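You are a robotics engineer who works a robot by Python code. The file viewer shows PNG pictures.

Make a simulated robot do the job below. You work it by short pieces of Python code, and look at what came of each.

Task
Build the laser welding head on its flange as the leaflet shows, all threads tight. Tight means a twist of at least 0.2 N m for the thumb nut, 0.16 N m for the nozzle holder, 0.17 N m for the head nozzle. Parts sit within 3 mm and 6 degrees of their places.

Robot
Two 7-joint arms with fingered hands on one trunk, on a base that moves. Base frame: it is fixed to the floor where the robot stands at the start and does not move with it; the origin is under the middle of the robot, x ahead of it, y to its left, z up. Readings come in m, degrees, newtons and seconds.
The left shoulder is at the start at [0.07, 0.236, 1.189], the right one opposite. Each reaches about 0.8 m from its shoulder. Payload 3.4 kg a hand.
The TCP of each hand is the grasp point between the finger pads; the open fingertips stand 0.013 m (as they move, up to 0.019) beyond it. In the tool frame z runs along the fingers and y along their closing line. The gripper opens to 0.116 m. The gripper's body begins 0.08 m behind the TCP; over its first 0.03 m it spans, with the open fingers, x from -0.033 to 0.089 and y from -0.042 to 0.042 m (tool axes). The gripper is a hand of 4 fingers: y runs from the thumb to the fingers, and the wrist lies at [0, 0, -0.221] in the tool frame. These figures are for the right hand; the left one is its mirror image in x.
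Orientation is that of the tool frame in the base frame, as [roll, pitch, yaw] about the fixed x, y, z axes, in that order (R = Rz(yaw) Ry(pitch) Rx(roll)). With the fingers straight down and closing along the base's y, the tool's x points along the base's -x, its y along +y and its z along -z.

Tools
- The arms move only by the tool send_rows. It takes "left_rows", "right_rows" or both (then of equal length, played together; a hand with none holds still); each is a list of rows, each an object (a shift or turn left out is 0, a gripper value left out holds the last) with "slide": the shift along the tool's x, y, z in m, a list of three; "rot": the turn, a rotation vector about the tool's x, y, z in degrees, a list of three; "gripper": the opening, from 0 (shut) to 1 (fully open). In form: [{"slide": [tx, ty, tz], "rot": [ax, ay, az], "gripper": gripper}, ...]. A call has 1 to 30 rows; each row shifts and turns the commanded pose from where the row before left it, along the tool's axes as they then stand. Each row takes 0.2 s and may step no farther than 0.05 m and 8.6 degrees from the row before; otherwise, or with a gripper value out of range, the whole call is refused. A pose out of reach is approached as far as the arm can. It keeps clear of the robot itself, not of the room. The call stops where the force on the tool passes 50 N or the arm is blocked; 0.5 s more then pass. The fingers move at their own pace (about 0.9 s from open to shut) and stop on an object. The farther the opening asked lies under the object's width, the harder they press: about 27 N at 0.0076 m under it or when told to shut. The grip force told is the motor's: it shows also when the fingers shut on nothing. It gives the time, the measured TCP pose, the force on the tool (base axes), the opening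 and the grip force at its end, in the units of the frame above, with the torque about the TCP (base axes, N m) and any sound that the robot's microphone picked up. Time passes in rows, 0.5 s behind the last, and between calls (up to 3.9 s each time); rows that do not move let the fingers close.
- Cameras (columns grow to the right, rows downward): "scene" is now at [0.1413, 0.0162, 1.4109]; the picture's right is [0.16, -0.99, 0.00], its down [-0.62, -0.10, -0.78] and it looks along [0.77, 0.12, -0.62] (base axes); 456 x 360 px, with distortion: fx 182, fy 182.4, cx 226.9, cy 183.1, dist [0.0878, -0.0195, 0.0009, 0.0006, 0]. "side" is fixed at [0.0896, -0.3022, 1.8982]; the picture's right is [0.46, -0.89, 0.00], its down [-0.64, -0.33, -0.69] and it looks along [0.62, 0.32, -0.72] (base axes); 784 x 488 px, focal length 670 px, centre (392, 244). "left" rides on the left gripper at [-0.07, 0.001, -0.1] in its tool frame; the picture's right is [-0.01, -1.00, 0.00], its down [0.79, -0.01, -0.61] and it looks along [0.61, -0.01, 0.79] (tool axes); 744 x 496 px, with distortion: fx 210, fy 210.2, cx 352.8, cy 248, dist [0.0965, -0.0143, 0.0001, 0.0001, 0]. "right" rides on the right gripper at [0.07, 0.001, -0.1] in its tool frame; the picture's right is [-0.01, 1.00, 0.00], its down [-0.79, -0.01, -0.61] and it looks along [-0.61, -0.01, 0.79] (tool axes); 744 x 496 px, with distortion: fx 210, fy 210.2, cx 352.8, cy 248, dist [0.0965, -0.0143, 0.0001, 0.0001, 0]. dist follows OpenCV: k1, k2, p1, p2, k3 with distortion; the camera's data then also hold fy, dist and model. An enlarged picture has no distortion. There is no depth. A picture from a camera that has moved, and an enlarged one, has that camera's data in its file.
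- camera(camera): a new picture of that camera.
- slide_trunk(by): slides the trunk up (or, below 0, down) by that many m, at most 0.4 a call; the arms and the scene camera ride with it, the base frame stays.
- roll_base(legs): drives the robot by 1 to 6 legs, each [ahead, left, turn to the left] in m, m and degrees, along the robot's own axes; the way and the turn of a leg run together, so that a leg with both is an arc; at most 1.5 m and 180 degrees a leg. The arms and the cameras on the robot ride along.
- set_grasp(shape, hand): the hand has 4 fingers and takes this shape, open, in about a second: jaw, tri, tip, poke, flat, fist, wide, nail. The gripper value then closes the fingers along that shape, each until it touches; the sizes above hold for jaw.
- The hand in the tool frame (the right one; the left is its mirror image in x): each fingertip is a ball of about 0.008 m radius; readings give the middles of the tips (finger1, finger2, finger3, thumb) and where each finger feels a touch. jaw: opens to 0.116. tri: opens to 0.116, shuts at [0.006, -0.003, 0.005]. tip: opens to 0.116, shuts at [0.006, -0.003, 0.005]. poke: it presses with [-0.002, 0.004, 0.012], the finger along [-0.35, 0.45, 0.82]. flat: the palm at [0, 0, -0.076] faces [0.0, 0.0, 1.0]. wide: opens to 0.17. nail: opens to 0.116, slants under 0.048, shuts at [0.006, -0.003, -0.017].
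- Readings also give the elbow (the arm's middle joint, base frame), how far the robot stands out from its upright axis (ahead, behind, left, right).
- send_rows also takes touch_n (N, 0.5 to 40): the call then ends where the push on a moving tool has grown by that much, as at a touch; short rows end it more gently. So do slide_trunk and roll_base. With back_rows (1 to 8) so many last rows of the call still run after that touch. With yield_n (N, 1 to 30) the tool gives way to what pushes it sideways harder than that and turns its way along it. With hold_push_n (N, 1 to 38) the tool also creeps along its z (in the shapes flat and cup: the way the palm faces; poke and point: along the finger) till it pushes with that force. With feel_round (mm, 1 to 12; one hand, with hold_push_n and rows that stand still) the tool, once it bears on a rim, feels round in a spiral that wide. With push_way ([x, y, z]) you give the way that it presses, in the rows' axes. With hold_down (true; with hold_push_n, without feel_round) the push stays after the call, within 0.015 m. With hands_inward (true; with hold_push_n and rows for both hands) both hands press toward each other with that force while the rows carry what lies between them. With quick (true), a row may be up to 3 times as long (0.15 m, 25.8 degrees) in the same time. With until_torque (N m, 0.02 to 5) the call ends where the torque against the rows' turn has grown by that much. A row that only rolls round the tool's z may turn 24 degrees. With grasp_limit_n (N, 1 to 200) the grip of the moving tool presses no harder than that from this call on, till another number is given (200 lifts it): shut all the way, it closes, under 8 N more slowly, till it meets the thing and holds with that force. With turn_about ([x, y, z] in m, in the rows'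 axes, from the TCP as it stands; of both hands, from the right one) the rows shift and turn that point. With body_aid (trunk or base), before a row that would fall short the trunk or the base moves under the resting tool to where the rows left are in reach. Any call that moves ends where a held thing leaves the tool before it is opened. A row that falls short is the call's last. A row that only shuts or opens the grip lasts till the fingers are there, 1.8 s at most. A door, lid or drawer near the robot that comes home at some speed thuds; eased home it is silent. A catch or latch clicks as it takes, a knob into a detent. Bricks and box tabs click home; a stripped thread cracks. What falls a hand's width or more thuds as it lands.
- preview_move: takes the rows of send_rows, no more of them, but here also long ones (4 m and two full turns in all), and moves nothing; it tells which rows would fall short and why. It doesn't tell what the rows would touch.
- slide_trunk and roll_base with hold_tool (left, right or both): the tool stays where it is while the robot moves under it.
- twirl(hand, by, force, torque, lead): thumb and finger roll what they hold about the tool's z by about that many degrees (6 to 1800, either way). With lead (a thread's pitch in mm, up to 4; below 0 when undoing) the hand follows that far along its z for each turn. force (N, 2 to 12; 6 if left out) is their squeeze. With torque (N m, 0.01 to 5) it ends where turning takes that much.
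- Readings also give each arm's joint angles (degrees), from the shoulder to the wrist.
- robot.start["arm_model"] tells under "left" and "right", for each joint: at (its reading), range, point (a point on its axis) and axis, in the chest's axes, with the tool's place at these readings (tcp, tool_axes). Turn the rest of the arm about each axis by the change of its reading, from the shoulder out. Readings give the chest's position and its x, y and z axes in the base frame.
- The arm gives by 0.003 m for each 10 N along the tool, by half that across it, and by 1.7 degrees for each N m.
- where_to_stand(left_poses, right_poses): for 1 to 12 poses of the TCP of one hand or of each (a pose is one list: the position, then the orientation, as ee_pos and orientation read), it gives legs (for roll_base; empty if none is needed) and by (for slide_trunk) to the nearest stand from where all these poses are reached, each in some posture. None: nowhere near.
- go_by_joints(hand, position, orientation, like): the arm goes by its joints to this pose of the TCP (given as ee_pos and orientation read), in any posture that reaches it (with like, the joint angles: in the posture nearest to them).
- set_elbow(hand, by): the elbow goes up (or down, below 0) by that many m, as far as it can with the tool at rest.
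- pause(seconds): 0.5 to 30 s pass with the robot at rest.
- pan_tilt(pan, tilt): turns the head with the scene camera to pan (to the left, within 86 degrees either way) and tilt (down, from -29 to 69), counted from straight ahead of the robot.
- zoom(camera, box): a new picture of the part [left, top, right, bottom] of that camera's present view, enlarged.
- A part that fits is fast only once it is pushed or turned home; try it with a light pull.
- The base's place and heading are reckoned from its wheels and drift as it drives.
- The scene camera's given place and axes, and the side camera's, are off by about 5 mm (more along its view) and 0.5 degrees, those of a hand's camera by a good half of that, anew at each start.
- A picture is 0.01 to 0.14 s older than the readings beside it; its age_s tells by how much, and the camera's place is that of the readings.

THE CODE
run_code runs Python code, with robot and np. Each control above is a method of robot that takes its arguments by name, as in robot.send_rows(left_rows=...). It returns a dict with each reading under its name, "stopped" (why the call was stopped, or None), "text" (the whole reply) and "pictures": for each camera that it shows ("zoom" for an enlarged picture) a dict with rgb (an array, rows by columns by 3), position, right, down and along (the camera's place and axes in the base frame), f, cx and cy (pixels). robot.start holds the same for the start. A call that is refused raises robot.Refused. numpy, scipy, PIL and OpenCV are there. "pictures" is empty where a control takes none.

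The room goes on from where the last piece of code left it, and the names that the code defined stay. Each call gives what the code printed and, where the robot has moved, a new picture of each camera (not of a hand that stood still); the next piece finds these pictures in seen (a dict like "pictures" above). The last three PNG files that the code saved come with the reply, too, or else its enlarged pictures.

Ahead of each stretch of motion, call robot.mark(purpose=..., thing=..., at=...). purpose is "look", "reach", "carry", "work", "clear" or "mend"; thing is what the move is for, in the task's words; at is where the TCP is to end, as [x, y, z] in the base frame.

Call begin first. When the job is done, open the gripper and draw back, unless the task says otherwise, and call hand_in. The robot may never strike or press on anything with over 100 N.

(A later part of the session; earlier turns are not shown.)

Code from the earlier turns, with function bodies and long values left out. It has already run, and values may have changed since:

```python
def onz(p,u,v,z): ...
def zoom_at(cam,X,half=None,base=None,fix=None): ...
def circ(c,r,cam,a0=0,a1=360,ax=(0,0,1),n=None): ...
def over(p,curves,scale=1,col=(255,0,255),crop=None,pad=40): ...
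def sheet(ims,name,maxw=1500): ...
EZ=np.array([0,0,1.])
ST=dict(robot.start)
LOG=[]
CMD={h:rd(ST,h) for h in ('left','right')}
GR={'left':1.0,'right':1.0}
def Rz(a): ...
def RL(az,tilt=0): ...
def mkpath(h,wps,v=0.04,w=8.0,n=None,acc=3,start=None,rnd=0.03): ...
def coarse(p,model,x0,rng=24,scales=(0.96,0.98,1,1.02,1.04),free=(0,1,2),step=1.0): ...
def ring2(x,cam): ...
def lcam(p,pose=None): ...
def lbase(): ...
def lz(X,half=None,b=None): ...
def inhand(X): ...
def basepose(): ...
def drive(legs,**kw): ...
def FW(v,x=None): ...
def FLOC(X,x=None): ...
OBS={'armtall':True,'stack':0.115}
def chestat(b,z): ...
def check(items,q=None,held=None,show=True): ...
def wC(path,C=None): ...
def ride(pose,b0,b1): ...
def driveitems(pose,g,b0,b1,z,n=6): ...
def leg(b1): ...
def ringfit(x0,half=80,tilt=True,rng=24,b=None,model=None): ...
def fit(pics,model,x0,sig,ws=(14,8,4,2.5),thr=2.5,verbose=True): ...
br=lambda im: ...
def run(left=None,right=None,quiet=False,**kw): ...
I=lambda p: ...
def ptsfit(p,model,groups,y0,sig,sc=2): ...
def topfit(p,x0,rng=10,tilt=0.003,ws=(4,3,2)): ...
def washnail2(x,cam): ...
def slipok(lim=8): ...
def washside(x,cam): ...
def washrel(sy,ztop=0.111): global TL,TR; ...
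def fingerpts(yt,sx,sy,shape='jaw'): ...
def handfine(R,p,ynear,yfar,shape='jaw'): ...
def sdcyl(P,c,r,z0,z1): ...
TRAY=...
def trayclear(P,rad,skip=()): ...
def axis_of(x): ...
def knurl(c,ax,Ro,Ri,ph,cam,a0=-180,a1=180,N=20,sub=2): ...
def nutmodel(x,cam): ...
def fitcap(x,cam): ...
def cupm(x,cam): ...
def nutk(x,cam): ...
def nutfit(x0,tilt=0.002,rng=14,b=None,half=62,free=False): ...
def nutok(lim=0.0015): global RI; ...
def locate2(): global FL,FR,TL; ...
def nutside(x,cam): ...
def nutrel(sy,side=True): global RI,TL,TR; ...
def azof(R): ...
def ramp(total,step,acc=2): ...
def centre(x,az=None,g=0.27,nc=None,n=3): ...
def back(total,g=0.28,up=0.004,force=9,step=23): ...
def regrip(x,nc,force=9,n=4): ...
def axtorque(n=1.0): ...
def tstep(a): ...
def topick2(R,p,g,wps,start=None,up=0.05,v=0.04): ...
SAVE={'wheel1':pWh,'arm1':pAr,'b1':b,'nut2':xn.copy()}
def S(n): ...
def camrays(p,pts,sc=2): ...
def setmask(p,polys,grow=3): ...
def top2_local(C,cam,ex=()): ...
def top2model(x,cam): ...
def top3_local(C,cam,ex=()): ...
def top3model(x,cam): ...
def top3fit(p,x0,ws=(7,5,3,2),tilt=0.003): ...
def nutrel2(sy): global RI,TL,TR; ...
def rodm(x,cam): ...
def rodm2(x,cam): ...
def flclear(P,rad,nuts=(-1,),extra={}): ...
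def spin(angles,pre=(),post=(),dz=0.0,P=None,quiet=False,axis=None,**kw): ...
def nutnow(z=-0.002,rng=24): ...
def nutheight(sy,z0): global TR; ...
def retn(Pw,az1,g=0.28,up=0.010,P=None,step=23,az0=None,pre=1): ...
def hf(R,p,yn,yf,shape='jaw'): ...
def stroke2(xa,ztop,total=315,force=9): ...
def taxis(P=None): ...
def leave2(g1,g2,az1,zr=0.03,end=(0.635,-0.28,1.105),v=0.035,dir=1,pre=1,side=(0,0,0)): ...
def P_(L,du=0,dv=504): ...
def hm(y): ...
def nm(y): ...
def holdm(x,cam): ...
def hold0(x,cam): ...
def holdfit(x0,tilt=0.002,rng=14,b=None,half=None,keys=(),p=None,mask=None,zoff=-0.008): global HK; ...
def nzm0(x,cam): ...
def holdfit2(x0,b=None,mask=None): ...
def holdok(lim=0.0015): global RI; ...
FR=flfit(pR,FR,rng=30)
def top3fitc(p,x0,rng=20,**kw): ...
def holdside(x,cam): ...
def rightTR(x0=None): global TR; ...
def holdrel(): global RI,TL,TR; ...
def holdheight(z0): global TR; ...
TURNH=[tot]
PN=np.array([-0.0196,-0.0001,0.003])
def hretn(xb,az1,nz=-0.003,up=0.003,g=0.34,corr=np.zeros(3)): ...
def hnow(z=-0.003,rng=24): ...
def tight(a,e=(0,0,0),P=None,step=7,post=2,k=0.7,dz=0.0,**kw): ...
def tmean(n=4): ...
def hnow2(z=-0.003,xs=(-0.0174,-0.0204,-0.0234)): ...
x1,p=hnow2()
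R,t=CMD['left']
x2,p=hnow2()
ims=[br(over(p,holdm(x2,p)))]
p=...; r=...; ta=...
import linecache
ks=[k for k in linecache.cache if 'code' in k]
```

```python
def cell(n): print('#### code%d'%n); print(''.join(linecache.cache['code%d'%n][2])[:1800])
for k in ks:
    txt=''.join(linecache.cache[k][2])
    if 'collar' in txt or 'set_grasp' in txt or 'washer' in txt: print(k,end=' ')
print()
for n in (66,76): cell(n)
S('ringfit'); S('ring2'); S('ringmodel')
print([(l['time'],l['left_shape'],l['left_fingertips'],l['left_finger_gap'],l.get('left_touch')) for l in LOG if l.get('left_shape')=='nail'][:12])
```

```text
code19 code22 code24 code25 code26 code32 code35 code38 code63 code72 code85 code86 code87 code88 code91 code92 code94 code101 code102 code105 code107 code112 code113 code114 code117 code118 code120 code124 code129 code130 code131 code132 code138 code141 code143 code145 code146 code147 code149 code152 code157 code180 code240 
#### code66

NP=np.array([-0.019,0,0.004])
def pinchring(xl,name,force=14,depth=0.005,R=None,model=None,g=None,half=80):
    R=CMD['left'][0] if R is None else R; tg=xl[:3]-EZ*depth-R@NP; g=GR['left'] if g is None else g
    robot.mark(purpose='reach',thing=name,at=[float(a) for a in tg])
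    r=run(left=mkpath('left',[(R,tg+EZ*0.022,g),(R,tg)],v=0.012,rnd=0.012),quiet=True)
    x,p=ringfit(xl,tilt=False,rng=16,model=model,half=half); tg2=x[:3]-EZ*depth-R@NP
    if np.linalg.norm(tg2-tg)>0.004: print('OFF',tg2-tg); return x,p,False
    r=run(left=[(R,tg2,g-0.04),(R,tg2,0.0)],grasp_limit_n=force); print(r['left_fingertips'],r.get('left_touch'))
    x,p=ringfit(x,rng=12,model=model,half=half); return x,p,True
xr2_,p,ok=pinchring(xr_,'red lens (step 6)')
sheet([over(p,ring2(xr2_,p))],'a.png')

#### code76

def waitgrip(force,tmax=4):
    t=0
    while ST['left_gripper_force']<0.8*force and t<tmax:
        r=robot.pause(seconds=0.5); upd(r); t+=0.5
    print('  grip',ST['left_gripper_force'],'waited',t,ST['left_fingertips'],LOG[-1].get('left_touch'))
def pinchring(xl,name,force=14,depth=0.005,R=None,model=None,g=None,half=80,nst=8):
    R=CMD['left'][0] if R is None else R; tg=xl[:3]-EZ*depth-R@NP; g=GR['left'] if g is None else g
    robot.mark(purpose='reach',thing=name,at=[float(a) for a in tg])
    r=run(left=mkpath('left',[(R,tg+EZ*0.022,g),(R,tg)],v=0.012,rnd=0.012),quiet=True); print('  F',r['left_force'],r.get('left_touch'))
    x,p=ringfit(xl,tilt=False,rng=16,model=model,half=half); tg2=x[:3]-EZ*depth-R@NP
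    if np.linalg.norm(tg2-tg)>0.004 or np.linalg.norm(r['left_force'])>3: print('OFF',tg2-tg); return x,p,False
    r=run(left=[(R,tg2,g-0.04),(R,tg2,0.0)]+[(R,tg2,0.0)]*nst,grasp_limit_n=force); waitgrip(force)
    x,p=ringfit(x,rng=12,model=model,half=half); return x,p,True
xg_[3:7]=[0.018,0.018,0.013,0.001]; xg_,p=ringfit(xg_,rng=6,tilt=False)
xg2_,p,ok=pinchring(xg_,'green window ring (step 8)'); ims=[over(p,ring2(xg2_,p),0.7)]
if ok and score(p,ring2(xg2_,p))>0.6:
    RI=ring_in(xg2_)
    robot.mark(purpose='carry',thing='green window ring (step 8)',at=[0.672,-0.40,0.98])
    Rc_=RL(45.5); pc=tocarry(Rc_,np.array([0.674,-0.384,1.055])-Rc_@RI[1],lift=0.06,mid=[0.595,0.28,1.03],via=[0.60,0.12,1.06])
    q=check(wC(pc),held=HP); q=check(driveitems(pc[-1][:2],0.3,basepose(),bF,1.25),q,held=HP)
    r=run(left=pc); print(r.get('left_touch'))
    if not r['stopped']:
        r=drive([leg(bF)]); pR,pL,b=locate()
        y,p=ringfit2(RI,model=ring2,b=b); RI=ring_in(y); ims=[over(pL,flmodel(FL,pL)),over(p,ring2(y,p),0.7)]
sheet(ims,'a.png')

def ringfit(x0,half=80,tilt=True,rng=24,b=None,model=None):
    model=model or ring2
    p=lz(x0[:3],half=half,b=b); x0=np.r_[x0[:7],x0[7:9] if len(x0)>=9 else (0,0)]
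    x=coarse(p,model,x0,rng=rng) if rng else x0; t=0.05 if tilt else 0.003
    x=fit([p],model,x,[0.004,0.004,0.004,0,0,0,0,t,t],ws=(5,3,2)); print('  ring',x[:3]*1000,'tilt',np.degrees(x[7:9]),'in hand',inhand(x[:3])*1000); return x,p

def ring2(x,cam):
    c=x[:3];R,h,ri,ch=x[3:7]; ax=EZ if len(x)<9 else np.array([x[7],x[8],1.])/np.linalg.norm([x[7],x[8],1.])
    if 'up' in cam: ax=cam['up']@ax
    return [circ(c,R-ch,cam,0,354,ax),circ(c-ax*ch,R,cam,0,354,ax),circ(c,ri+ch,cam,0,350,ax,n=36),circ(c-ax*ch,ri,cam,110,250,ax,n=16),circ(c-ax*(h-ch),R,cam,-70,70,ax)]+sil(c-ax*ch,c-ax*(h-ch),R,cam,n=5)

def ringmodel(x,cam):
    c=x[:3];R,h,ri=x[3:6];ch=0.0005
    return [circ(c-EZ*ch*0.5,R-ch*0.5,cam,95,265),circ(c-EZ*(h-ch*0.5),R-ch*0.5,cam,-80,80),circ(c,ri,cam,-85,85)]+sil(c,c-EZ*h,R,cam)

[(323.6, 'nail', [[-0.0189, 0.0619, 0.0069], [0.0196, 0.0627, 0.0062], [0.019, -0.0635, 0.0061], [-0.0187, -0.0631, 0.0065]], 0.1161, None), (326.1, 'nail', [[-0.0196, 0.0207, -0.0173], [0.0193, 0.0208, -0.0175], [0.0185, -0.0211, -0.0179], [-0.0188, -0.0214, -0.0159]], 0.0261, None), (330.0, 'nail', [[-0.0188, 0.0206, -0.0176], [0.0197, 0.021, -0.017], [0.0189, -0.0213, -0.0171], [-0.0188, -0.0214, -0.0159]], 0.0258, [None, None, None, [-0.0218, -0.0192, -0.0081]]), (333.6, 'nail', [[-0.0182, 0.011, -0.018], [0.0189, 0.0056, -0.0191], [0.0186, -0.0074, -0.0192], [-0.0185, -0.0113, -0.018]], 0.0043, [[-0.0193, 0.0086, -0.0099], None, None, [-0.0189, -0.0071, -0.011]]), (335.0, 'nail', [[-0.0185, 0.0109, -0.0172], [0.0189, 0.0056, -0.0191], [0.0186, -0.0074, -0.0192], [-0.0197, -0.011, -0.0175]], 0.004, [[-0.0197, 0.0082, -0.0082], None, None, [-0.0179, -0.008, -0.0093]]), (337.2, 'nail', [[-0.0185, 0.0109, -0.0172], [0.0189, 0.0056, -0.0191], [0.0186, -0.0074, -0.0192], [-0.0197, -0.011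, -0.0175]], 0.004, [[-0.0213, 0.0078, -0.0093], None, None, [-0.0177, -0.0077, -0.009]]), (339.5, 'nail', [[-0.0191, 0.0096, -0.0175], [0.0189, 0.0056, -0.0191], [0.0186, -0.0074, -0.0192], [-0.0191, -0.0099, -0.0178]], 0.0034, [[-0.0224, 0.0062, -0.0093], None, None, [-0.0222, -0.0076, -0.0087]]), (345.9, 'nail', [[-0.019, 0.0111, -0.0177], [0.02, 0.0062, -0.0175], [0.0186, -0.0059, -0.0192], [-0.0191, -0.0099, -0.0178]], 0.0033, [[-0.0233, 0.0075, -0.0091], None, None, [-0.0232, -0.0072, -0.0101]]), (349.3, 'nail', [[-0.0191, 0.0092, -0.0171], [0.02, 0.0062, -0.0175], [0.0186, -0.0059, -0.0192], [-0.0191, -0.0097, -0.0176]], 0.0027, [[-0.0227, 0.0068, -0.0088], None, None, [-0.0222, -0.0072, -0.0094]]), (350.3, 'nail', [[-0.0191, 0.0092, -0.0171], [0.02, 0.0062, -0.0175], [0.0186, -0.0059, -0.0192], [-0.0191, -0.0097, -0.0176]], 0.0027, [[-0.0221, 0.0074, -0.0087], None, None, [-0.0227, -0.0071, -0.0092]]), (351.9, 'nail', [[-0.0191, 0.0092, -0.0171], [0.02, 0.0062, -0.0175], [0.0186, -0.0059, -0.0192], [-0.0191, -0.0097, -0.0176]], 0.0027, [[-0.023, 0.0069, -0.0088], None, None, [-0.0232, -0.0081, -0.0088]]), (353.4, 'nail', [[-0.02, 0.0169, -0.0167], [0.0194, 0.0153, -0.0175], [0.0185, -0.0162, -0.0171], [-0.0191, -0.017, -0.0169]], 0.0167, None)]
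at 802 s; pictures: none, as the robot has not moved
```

```python
OBS['stack']=0.156; TRAY.pop('holder',None); print(TRAY)
print([ (j['at'],j['range']) for j in robot.start['arm_model']['left']['joints']] if 'joints' in robot.start['arm_model']['left'] else robot.start['arm_model']['left'].keys())
pl=leave2(0.34,0.36,-90,zr=0.052,pre=1)
q=check(wC(pl))
bT=[0.21,0.14,-30]; zc=ST['chest position'][2]
q=check(driveitems(pl[-1][:2],0.36,basepose(),np.array(bT,float),zc),q=q)
st=ride(pl[-1][:2],basepose(),np.array(bT,float)); print(st[1])
azc=-75; Rh=RL(azc); ph=np.array([0.743,0.522,0.905])-Rh@np.array([-0.0204,0,0])
GR0=GR['left']; GR['left']=0.36
pp=topick2((azc,Rh),ph,0.36,[[0.62,0.20,1.12],[0.69,0.40,1.05]],start=st,up=0.04); GR['left']=GR0
q=check(wC(pp,chestat(np.array(bT,float),zc)),q=q)
q=check(wC([(Rh,ph-EZ*0.04,0.3)],chestat(np.array(bT,float),zc)),q=q)
print({k:round(v*1000) for k,v in trayclear(*hf(Rh,ph-EZ*0.041,[0.018,0.027],[0.008,0.018,0.027]),skip=('ceramic',)).items() if v<0.04})
```

```text
{'fitg': (np.float64(0.7837357504926241), np.float64(0.6578639857780619)), 'fitb': (np.float64(0.7036357504926241), np.float64(0.659063985778062)), 'fitr': (np.float64(0.7026357504926241), np.float64(0.609063985778062)), 'ceramic': (np.float64(0.7421357504926241), np.float64(0.5211639857780621)), 'nozzle': (np.float64(0.7381988819749347), np.float64(0.47568142465703306)), 'wheel': (np.float64(0.8944357504926241), np.float64(0.552163985778062)), 'arm': (np.float64(0.8904357504926241), np.float64(0.647163985778062))}
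dict_keys(['at', 'range', 'point', 'axis', 'slides', 'tcp', 'tool_axes'])
n 10 ik err 0.0 dq 9 qmin [  93.   24.  -95.   89.  -87.   86. -118.] qmax [103.  40. -90. 116. -77.  93. -75.] end [103.  40. -90. 116. -77.  93. -75.] 
   {'hand-stack': (-0.016, 1)}
n 6 ik err 0.0 dq 1 qmin [103.  40. -90. 115. -77.  93. -75.] qmax [103.  40. -90. 115. -77.  93. -75.] end [103.  40. -90. 115. -77.  93. -75.] 
   {}
[0.601  0.0307 1.105 ]
n 19 ik err 0.0 dq 9 qmin [  97.   42. -116.   93.  -95.   70. -153.] qmax [106. 117. -88. 136. -74. 101. -75.] end [  97.  111. -116.   93.  -93.   70. -153.] 
   {'hand-bench': (0.039, 18)}
n 1 ik err 0.0 dq 8 qmin [  96.  107. -124.   89.  -91.   62. -153.] qmax [  96.  107. -124.   89.  -91.   62. -153.] end [  96.  107. -124.   89.  -91.   62. -153.] 
   {'hand-bench': (-0.001, 0)}
{'fitr': 38, 'nozzle': 22, 'floor': -1}
at 802 s; pictures: none, as the robot has not moved
```

```python
robot.mark(purpose='clear',thing='nozzle holder',at=[0.635,-0.28,1.105])
pl=leave2(0.34,0.36,-90,zr=0.055,pre=2,v=0.03)
print([np.round(FLOC(p[1]+p[0]@PN)*1000) for p in pl[:7]])
r=run(left=pl)
pR=zoom_at('right',FW([0,0,0.12],FR),half=50); pR2=zoom_at('right',FW([0,0,0.097],FR),half=20)
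robot.mark(purpose='reach',thing='ceramic ring',at=[float(a) for a in ph-EZ*0.04])
r=drive([leg(bT)])
pp=topick2((azc,Rh),ph,0.36,[[0.62,0.20,1.12],[0.69,0.40,1.05]],up=0.04)
q=check(wC(pp))
r=run(left=pp)
b=lbase(); p=lz([0.743,0.522,0.86],half=70,b=b); pC=p
sheet([I(pR),br(I(pR2)),I(p)],'a.png')
```

```text
[array([  1.,   0., 126.]), array([  1.,   0., 126.]), array([  1.,   0., 133.]), array([  1.,   0., 149.]), array([  1.,   1., 173.]), array([ -4.,  15., 185.]), array([-10.,  35., 192.])]
t 804.3 stopped None
  left [ 0.6328 -0.2799  1.1068] err [-2.2  0.1  1.8] [0.1 0.  0.4] F [0.3, -0.7, -0.7] T [0.03, -0.03, 0.0] gap 0.0412 0.0 
   q [103.0, 40.1, -89.8, 116.8, -77.5, 93.2, -73.2] elb [0.6885, 0.0183, 1.3061] chest z 1.2549
  > left joints allow a turn about the tool's z of: [100.0, -250.0]
t 806.9 stopped None
  left [0.6008 0.0447 1.108 ] err [0. 0. 0.] [ 0.1  -0.1   0.14] F [-0.2, -0.7, -0.4] T [-0.01, 0.01, 0.01] gap 0.0412 0.1 
   q [102.9, 40.2, -89.8, 116.8, -77.4, 93.3, -73.2] elb [0.655, 0.343, 1.3061] chest z 1.2539
  base [0.2074, 0.1432, -28.9] out [0.457, 0.263, 0.451, 0.461] [0.2134, 0.1441, 1.2539] -29.11
n 19 ik err 0.0 dq 8 qmin [  95.   43. -116.   94.  -95.   69. -151.] qmax [105. 115. -88. 136. -75. 100. -74.] end [  95.  110. -116.   94.  -93.   69. -151.] 
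   {'hand-bench': (0.039, 18)}
t 812.1 stopped None
  left [0.7372 0.5425 0.9048] err [-0.5  0.8 -0.2] [0.1  0.03 0.4 ] F [-0.6, 0.2, 0.5] T [-0.01, 0.01, -0.04] gap 0.0412 0.0 
   q [94.7, 110.5, -115.5, 94.4, -93.5, 69.2, -150.7] elb [0.4539, 0.581, 1.2374] chest z 1.2544
  > left joints allow a turn about the tool's z of: [20.0, -320.0]
at 812 s; pictures: scene, right, left, side, a.png
```

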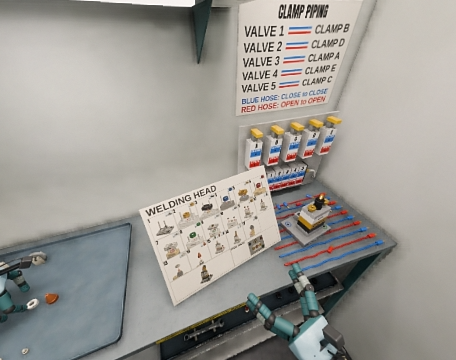

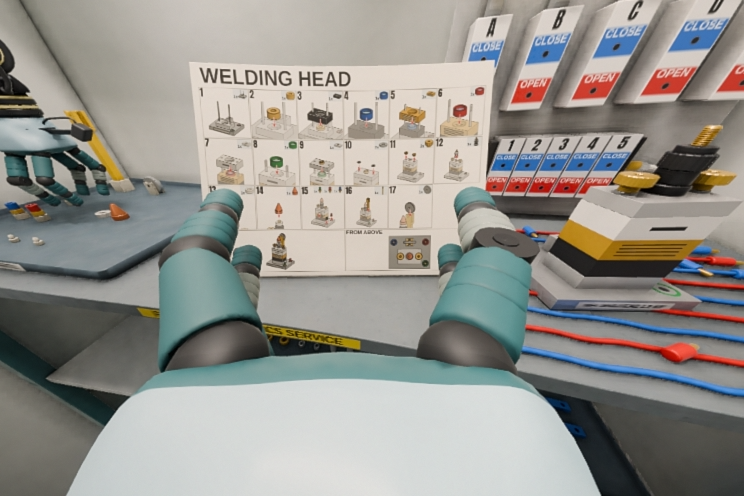

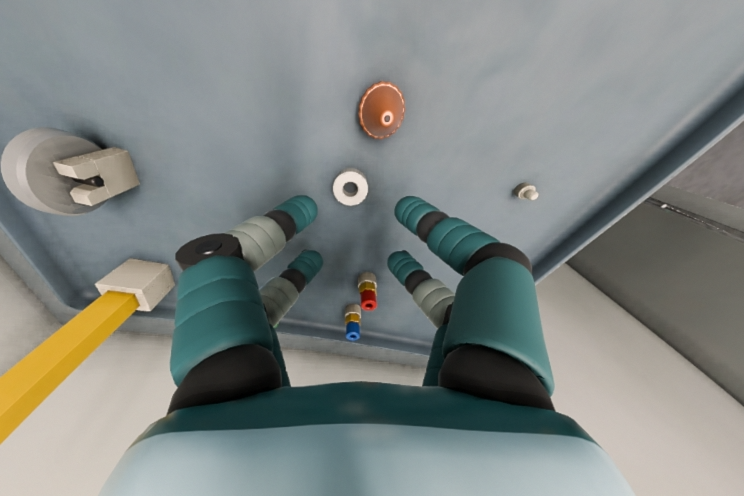

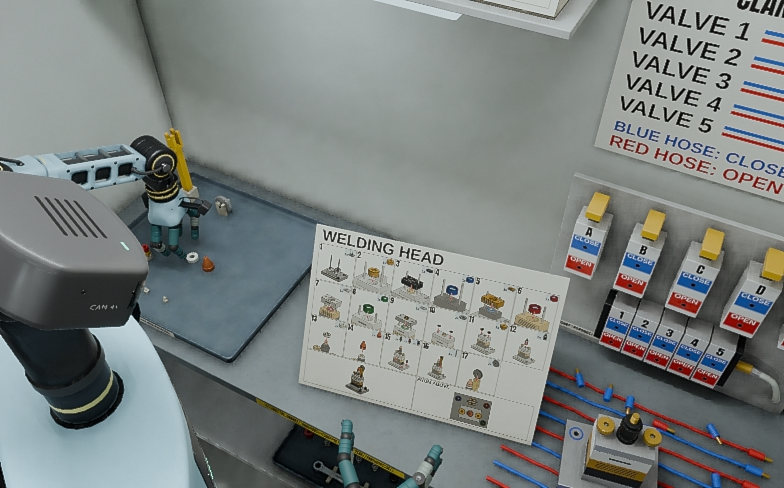

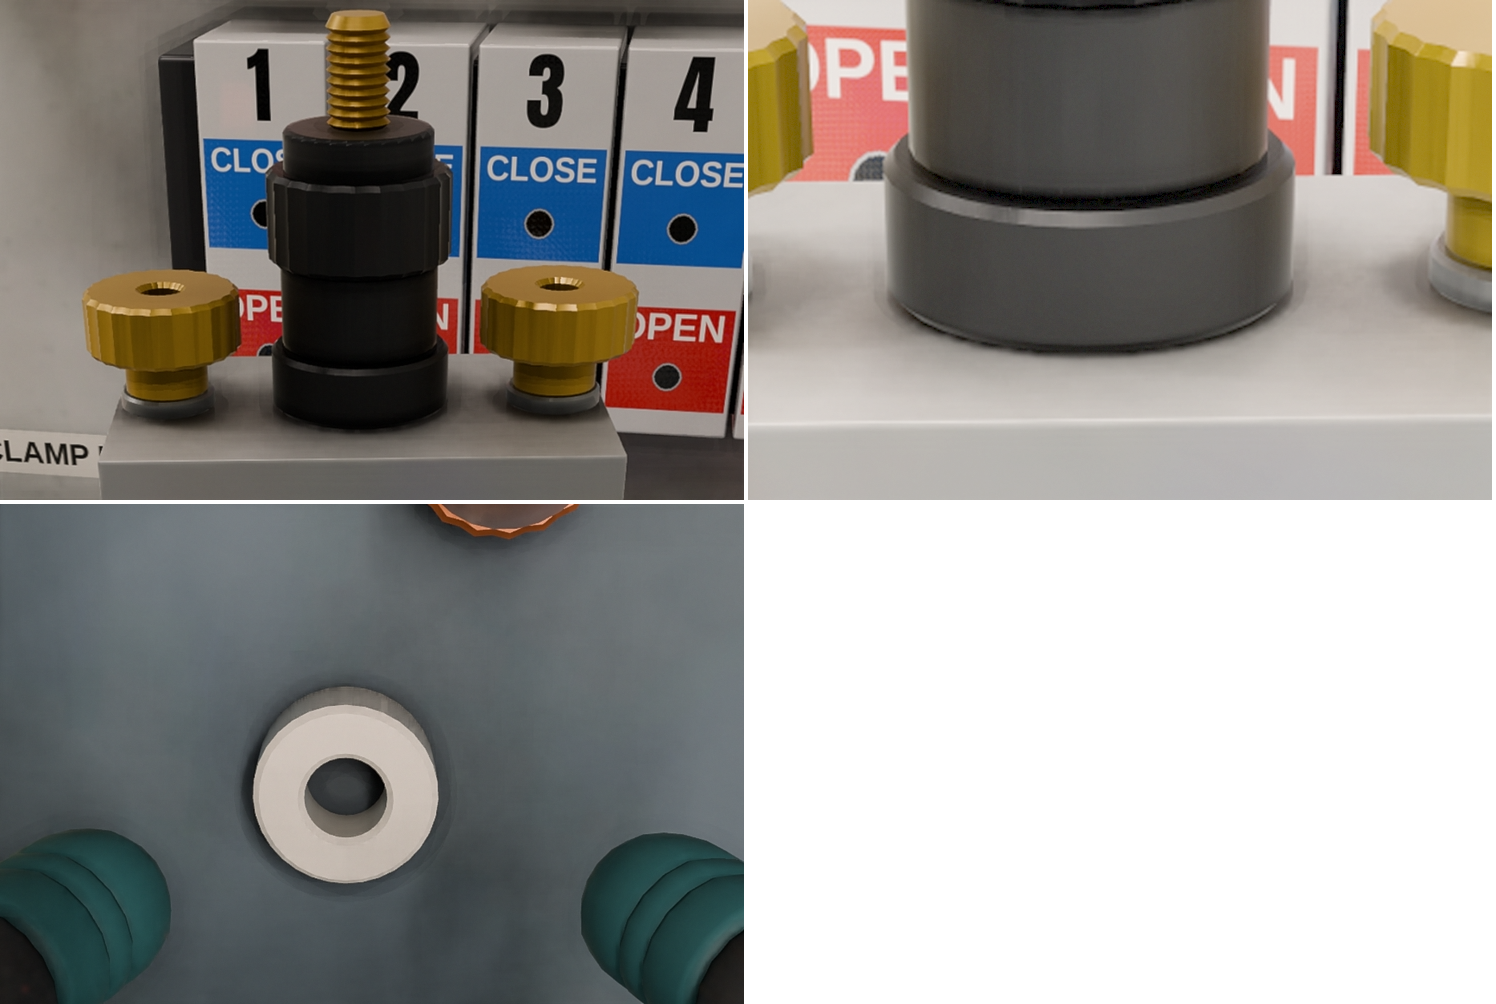

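```python
b=lbase()
SAVE['noz2']=lz([0.738,0.476,0.87],half=50,b=b); SAVE['wheel3']=lcam(robot.zoom(camera='left',box=[0,110,165,220])['pictures']['zoom']); SAVE['arm3']=lcam(robot.zoom(camera='left',box=[60,235,210,335])['pictures']['zoom']); SAVE['b3']=b
SAVE['fit3']=lcam(robot.zoom(camera='left',box=[300,262,424,345])['pictures']['zoom'])
c0=onz(pC,346,794-504,0.8625); print(c0)
x=np.r_[c0,0.012,0.008,0.0053,0.0006,0,0]
x=coarse(pC,ring2,x,rng=10,scales=(0.94,0.96,0.98,1,1.02,1.04,1.06)); xc=fit([pC],ring2,x,[.004,.004,.004,0,0.001,0.0005,0.0003,0.002,0.002],ws=(5,3,2),thr=1.2); print(xc*1000)
pcr=zoom_at('right',np.array([0.74,0.50,0.865]),half=25)
sheet([over(pC,ring2(xc,pC)),I(SAVE['noz2']),I(SAVE['wheel3']),I(SAVE['arm3']),I(SAVE['fit3']),br(I(pcr))],'a.png')
```

```text
[0.745  0.5277 0.8625]
  fit: inl 193/203 med 0.11 px
[744.9052 528.0737 864.0136  12.       8.7966   5.3577   0.8209   0.4523  -0.0588]
at 812 s; pictures: a.png
```

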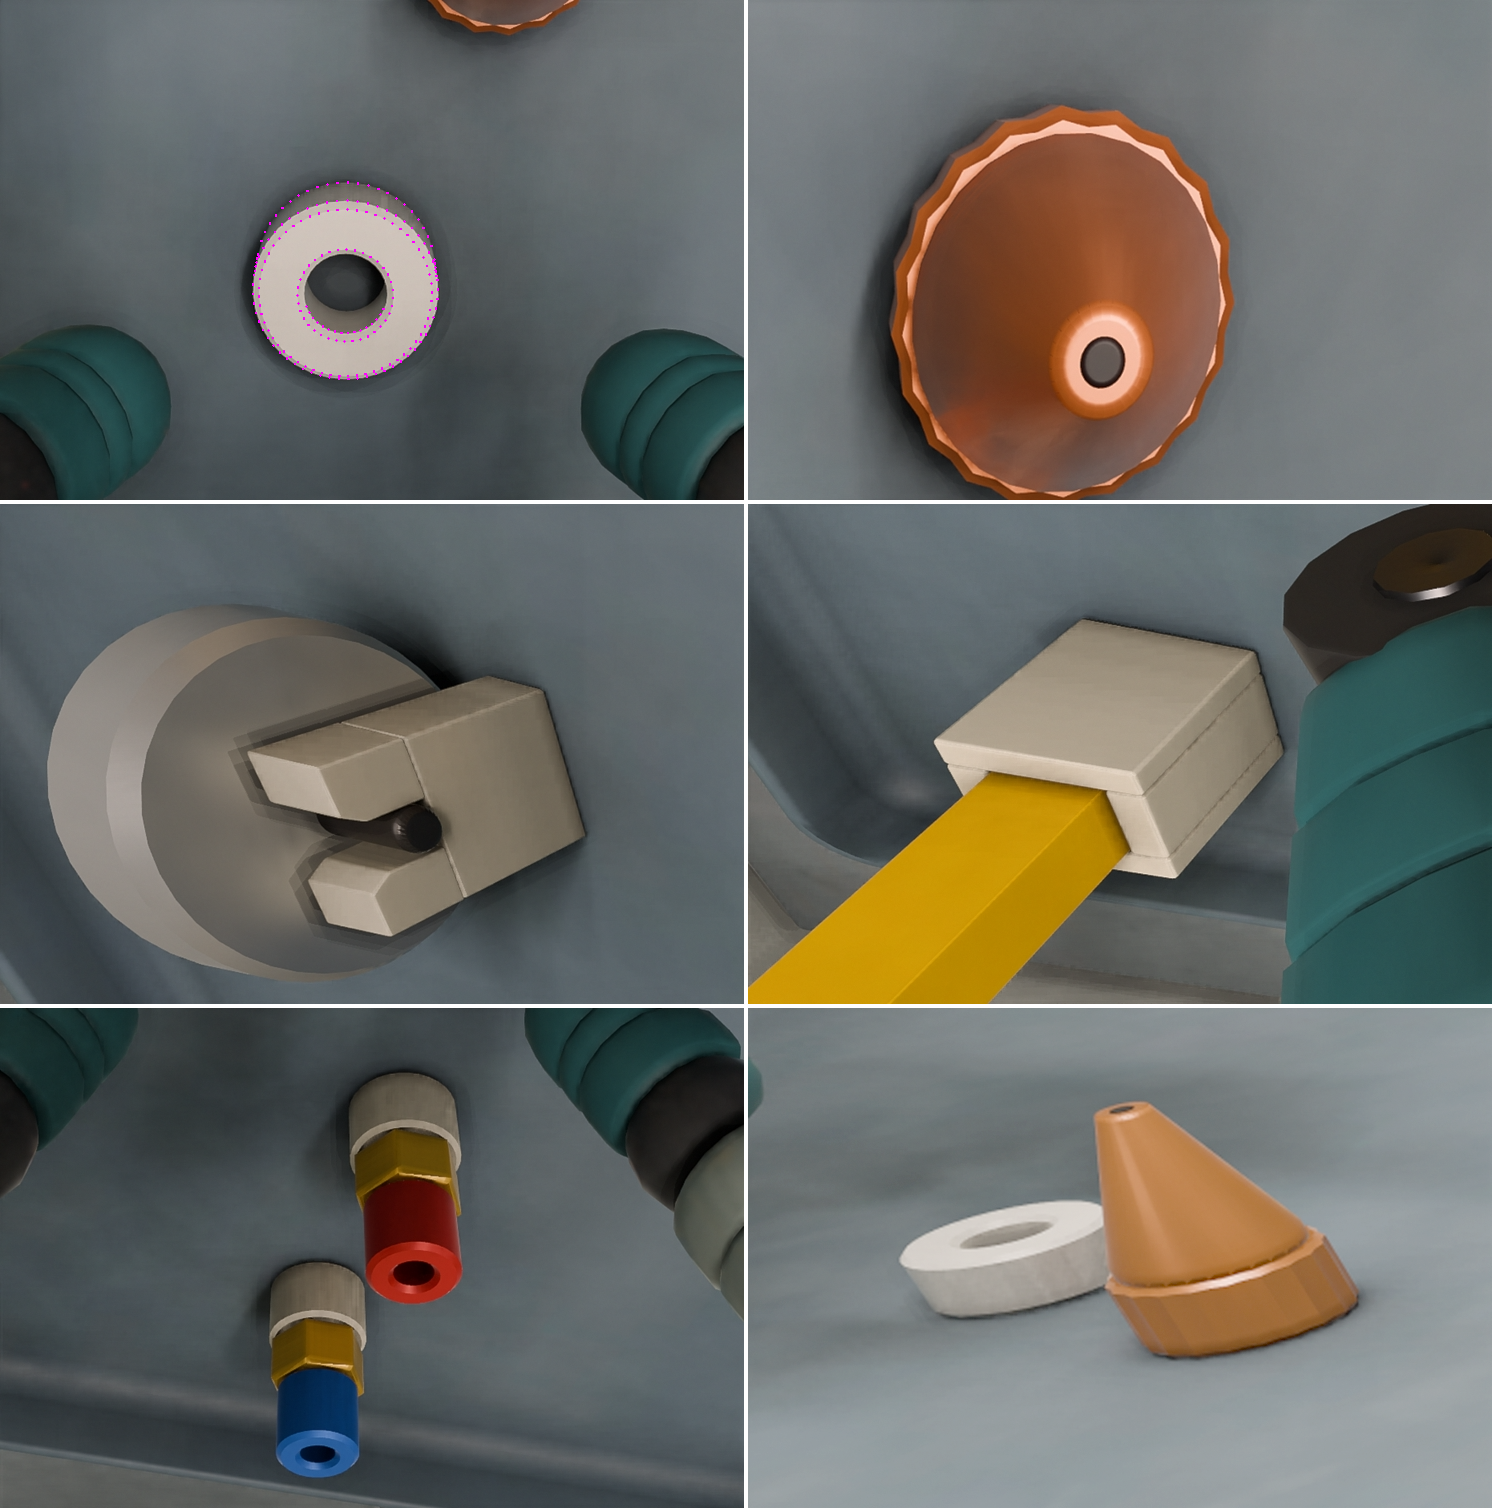

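```python
d=xc[:2]-np.array(TRAY['ceramic'])
for k in TRAY: TRAY[k]=tuple(np.array(TRAY[k])+d)
NCc=np.array([-0.0204,-0.0003,0.0055])
Rg=CMD['left'][0]; tg=xc[:3]-Rg@NCc
pa=mkpath('left',[(Rg,tg+EZ*0.016,0.32),(Rg,tg,0.32)],v=0.011,rnd=0.01)
r=run(left=pa)
x1,p=ringfit(xc,tilt=False,rng=16,half=70); print(r['left_fingertips']); over(p,ring2(x1,p)).save('a.png')
```

```text
t 814.0 stopped None
  left [0.7396 0.5485 0.8691] err [-0.3  0.6 -0.4] [0.1  0.03 0.4 ] F [-0.7, 0.4, -0.4] T [-0.01, -0.01, -0.01] gap 0.038 0.1 
   q [93.0, 106.2, -121.5, 89.3, -90.7, 61.5, -152.0] elb [0.4715, 0.5773, 1.2363] chest z 1.2544
  > left joints allow a turn about the tool's z of: [20.0, -320.0]
  fit: inl 171/203 med 0.12 px
  ring [744.4737 529.1539 864.2272] tilt [0.0339 0.0336] in hand [-19.2449  -0.4372   5.2864]
[[-0.0188, 0.0259, 0.0038], [0.0187, 0.0263, 0.0042], [0.0181, -0.0255, 0.004], [-0.0193, -0.0267, 0.0038]]
at 814 s; pictures: scene, left, side, a.png
```

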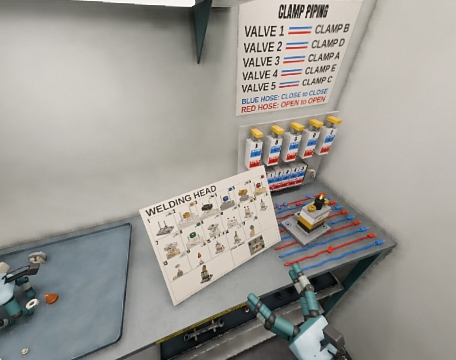

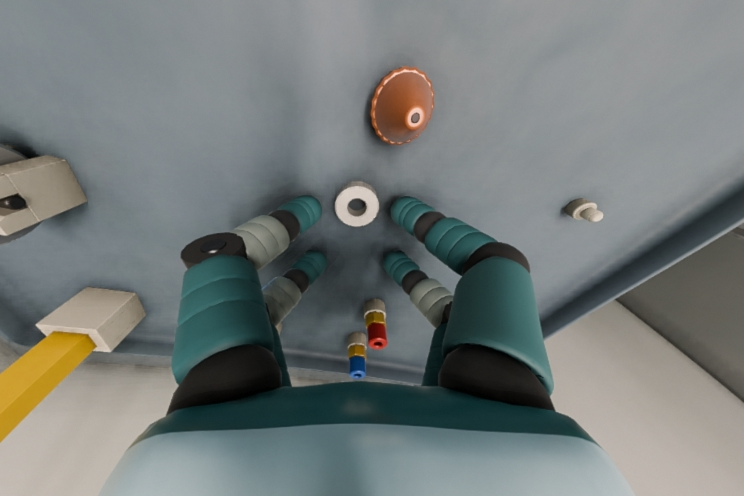

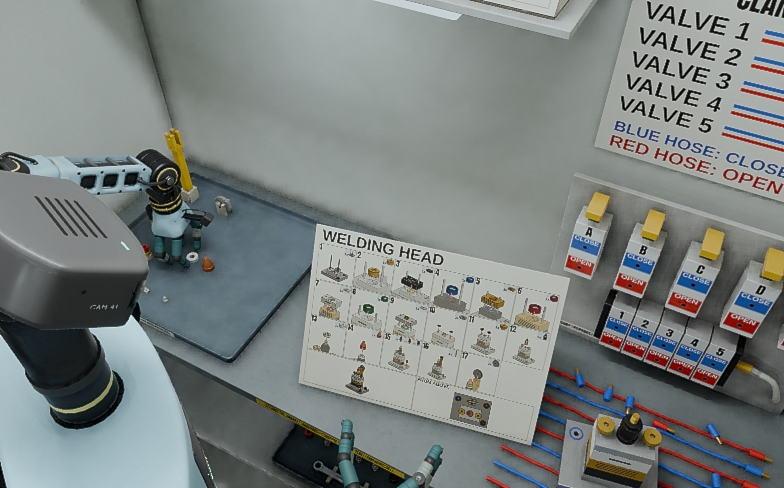

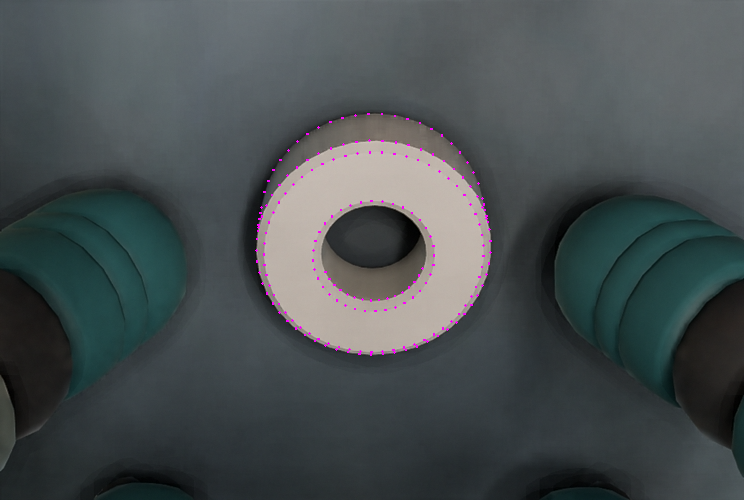

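```python
R,t=CMD['left']; e=inhand(x1[:3])-NCc; e[2]=0; t2=t+R@e*0.85
pa=[(R,t2-EZ*z,0.28) for z in (0.0012,0.0026,0.0038,0.0048,0.0058,0.0068)]
r=run(left=pa,touch_n=2); print(r.get('left_touch'),r['left_fingertips'])
x1,p=ringfit(x1,tilt=False,rng=16,half=70); over(p,ring2(x1,p)).save('a.png')
```

```text
t 815.3 stopped stopped in row 4 (left hand): the force on the tool changed by as much as was asked; the commanded pose now lies on the row's line, as far along as the tool got
  left [0.7403 0.5474 0.8677] err [ 0.5 -0.8 -1.4] [-0.   0.   0.4] F [-1.3, -0.3, 0.3] T [0.01, 0.01, -0.02] gap 0.0336 0.0 
   q [92.8, 106.1, -121.8, 89.1, -90.4, 61.0, -152.3] elb [0.475, 0.5777, 1.2372] chest z 1.2544
  > left joints allow a turn about the tool's z of: [20.0, -320.0]
  > stopped in row 4 (left hand): the force on the tool changed by as much as was asked; the commanded pose now lies on the row's line, as far along as the tool got
None [[-0.019, 0.0236, 0.004], [0.0196, 0.0244, 0.0039], [0.0193, -0.0238, 0.0037], [-0.0201, -0.0249, 0.0042]]
  fit: inl 175/203 med 0.13 px
  ring [744.7217 528.4011 865.5638] tilt [0.0522 0.0331] in hand [-20.3799  -0.3517   3.5297]
at 815 s; pictures: scene, left, side, a.png
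```

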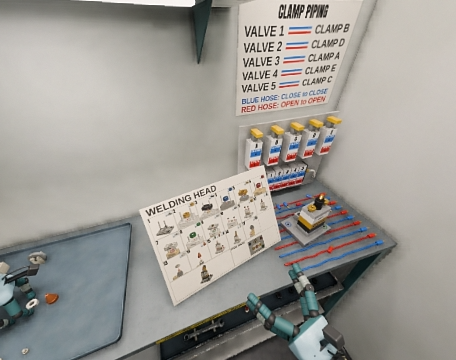

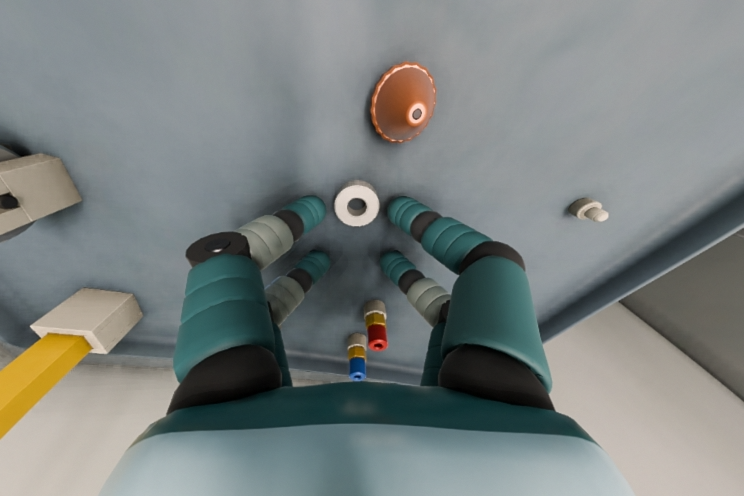

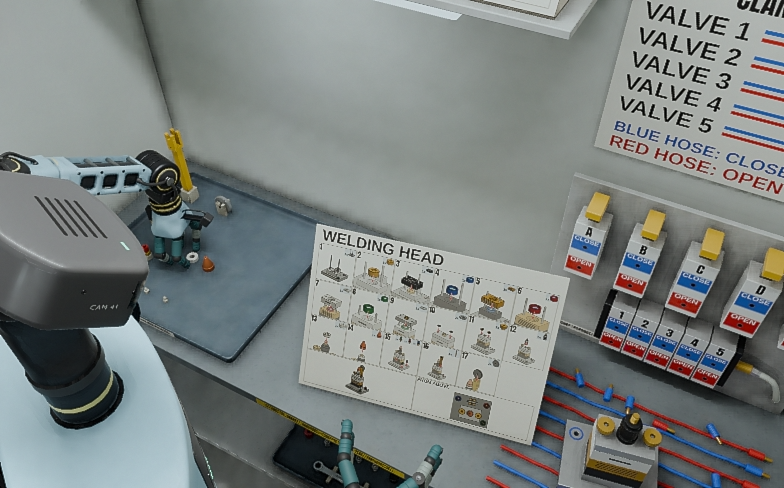

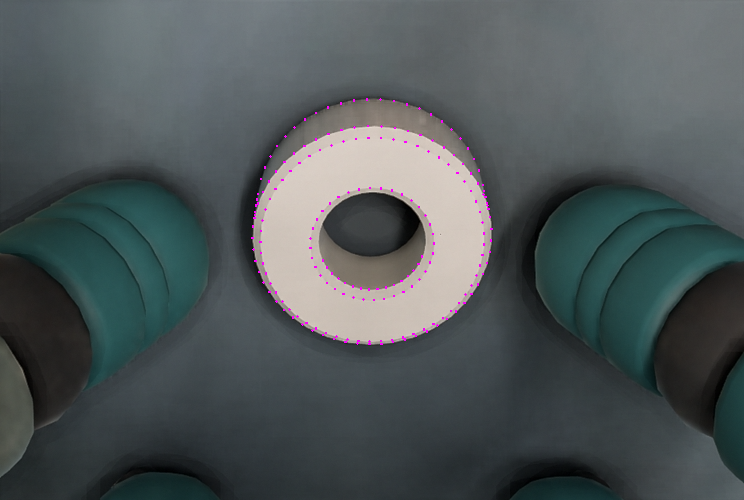

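```python
pcr=zoom_at('right',np.array([0.742,0.528,0.868]),half=18)
psd=zoom_at('side',np.array([0.742,0.528,0.868]),half=40)
sheet([br(I(pcr)),br(I(psd))],'a.png')
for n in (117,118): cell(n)
```

```text
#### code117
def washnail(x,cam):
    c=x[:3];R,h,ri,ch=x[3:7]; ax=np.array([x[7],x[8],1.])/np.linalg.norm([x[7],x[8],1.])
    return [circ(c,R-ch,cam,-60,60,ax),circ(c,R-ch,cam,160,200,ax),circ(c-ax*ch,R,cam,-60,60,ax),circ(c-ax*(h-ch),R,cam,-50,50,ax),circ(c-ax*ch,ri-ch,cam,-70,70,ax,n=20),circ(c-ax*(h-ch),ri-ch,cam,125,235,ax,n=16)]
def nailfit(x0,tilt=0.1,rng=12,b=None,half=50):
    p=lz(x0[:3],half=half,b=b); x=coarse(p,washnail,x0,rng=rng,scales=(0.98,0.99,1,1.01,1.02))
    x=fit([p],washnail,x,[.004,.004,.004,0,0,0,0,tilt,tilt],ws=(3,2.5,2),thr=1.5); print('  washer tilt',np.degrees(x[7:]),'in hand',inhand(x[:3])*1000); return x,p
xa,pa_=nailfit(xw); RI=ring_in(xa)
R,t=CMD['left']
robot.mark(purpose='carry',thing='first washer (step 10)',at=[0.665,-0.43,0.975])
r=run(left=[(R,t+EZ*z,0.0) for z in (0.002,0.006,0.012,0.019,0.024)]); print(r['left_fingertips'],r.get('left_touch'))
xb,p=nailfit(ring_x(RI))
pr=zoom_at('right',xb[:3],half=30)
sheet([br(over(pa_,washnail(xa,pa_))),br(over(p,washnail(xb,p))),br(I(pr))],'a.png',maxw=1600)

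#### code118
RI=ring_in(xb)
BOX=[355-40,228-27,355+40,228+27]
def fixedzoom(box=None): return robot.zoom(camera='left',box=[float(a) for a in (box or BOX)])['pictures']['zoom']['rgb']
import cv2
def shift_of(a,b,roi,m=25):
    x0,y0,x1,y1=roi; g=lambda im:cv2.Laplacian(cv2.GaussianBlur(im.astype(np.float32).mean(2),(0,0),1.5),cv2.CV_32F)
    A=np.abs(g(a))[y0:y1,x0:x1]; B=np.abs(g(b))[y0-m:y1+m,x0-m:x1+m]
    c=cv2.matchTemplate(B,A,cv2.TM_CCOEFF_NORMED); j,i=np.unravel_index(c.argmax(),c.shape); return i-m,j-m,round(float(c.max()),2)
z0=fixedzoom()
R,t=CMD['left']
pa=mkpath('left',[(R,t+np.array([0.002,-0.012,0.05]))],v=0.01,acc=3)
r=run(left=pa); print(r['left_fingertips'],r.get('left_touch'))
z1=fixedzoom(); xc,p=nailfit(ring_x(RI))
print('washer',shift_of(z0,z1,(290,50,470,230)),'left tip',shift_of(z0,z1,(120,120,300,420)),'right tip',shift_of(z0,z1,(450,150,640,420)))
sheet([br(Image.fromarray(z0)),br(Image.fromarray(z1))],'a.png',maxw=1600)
at 815 s; pictures: a.png
```

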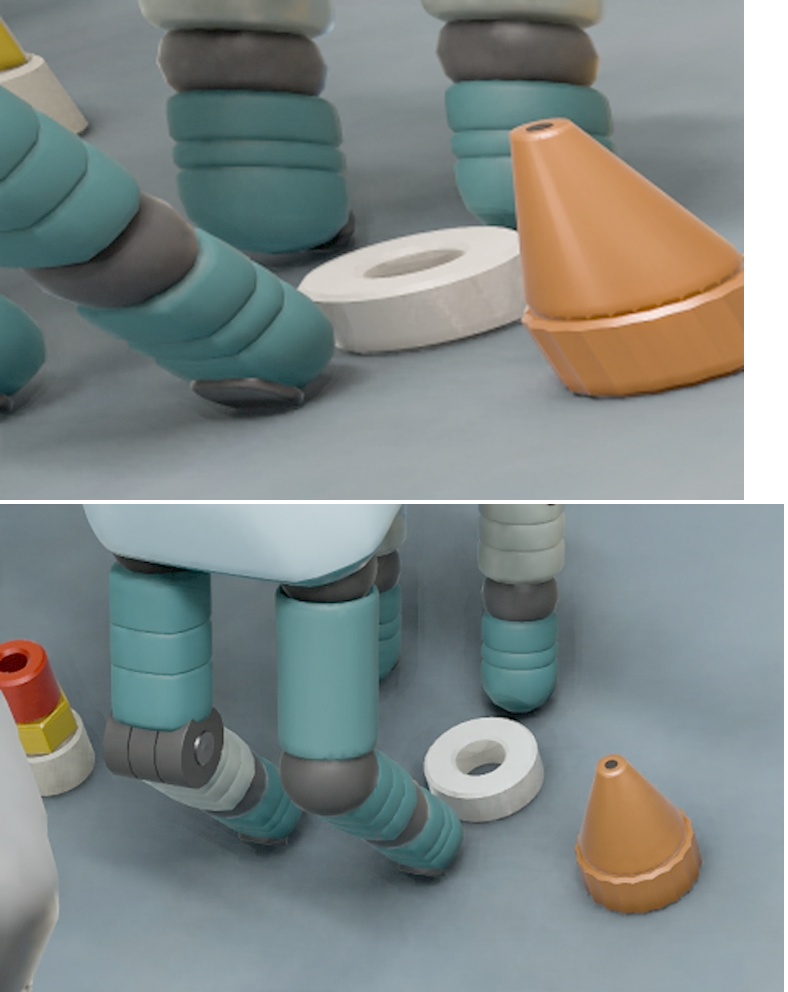

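```python
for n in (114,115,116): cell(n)
print([(l['time'],l['left_finger_gap'],np.round(np.abs(np.array(l['left_fingertips']))[:,1:].mean(0)*1000,1)) for l in LOG if l.get('left_shape')=='nail'])
def cm(y):
    c=np.array(y[:3]); return [circ(c+EZ*z,r,pcr,-180,180,n=120) for r,z in ((0.0112,0),(0.012,-0.0008),(0.012,-y[3]+0.0008),(0.0054,-0.0008))]
G=[(1,[(302,292),(335,302),(380,299),(440,287),(490,269),(518,252)]),(2,[(340,350),(380,351),(440,341),(490,326),(522,308)]),(0,[(330,264),(380,243),(440,229),(495,228)])]
y=ptsfit(pcr,cm,G,np.array([0.745,0.529,0.865,0.008]),[0.004,0.004,0.004,0.003],sc=1); print(y*1000)
```

```text
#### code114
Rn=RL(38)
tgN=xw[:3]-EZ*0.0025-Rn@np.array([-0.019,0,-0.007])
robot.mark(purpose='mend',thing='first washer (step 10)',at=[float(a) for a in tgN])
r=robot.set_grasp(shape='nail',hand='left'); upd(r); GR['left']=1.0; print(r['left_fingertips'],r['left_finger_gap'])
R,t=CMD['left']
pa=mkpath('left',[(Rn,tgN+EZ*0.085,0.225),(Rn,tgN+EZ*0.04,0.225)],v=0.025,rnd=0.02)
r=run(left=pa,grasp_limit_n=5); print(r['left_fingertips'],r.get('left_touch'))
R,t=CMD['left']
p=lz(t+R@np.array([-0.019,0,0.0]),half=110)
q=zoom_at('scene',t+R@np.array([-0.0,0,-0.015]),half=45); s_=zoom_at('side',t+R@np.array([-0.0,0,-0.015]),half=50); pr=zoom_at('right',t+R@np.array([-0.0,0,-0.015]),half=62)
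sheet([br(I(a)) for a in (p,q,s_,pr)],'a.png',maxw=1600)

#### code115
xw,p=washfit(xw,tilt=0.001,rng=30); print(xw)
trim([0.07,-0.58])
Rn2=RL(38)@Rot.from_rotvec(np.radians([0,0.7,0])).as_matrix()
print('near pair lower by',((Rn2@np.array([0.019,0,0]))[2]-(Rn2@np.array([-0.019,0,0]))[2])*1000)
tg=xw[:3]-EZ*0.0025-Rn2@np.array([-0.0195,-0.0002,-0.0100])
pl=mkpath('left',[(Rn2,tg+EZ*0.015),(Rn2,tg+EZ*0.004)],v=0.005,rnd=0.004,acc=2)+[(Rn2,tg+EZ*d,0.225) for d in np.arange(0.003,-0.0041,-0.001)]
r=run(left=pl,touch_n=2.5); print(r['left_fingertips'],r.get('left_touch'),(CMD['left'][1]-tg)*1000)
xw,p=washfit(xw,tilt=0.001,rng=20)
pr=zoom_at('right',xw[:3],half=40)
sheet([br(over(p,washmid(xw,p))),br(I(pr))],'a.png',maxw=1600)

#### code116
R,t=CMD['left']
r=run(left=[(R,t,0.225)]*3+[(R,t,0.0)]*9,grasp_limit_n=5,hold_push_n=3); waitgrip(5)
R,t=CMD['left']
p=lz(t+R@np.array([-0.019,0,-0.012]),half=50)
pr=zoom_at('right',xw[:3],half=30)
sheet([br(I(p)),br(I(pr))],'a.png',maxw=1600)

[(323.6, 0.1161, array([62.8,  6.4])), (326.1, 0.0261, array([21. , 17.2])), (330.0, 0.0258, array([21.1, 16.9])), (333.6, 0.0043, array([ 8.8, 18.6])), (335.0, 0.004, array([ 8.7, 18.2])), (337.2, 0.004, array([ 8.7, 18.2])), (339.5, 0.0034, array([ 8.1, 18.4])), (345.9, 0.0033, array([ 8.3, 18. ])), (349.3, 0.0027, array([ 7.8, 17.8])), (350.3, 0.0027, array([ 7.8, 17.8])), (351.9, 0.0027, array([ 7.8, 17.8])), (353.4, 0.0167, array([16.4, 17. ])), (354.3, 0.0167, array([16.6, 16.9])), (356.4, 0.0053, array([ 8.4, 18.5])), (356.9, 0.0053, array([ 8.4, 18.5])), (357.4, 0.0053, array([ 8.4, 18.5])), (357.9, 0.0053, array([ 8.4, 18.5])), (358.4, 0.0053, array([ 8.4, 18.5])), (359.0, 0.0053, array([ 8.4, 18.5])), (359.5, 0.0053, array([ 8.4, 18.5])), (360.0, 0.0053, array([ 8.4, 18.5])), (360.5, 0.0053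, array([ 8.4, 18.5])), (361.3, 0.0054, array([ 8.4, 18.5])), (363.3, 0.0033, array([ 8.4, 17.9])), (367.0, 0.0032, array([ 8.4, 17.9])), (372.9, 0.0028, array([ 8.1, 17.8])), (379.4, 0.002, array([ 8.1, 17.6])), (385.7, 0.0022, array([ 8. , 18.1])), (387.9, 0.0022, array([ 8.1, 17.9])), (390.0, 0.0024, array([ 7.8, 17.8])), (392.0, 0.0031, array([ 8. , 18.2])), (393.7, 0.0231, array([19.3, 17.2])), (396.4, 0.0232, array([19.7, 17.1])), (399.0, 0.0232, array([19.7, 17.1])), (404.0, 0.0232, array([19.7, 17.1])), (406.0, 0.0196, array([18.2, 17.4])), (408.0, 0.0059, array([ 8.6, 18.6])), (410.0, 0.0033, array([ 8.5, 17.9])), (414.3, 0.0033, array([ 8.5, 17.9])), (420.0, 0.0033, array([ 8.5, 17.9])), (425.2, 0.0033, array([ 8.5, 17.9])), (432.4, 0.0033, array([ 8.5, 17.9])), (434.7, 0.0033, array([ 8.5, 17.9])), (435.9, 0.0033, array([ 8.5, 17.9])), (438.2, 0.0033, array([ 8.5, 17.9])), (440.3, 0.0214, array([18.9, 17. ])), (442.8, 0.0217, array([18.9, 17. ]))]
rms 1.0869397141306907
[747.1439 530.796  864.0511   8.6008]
at 815 s; pictures: none, as the robot has not moved
```

```python
R,t=CMD['left']
pa=[(R,t-EZ*z,0.28) for z in (0.0008,0.0016,0.0024,0.003)]
r=run(left=pa,touch_n=3.5); print(r.get('left_touch'),r['left_fingertips'])
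x1,p=ringfit(x1,tilt=False,rng=16,half=70); over(p,ring2(x1,p)).save('a.png')
```

```text
t 816.6 stopped stopped in row 4 (left hand): the force on the tool changed by as much as was asked; the commanded pose now lies on the row's line, as far along as the tool got
  left [0.74   0.5471 0.8682] err [ 0.2 -1.1 -0.2] [-0.   0.   0.4] F [0.5, 0.6, 1.7] T [-0.04, -0.08, 0.01] gap 0.0327 0.0 
   q [92.7, 106.1, -121.6, 89.2, -90.5, 61.0, -152.2] elb [0.4737, 0.5782, 1.2364] chest z 1.2544
  > left joints allow a turn about the tool's z of: [20.0, -320.0]
  > stopped in row 4 (left hand): the force on the tool changed by as much as was asked; the commanded pose now lies on the row's line, as far along as the tool got
[[-0.0188, 0.0256, 0.0137], None, None, None] [[-0.0189, 0.0242, 0.0047], [0.0196, 0.0244, 0.0039], [0.0193, -0.0238, 0.0037], [-0.0181, -0.0236, 0.0053]]
  fit: inl 172/203 med 0.13 px
  ring [744.9335 528.6603 864.4733] tilt [0.0862 0.0594] in hand [-20.1844  -0.08     3.9403]
at 817 s; pictures: scene, side, a.png
```

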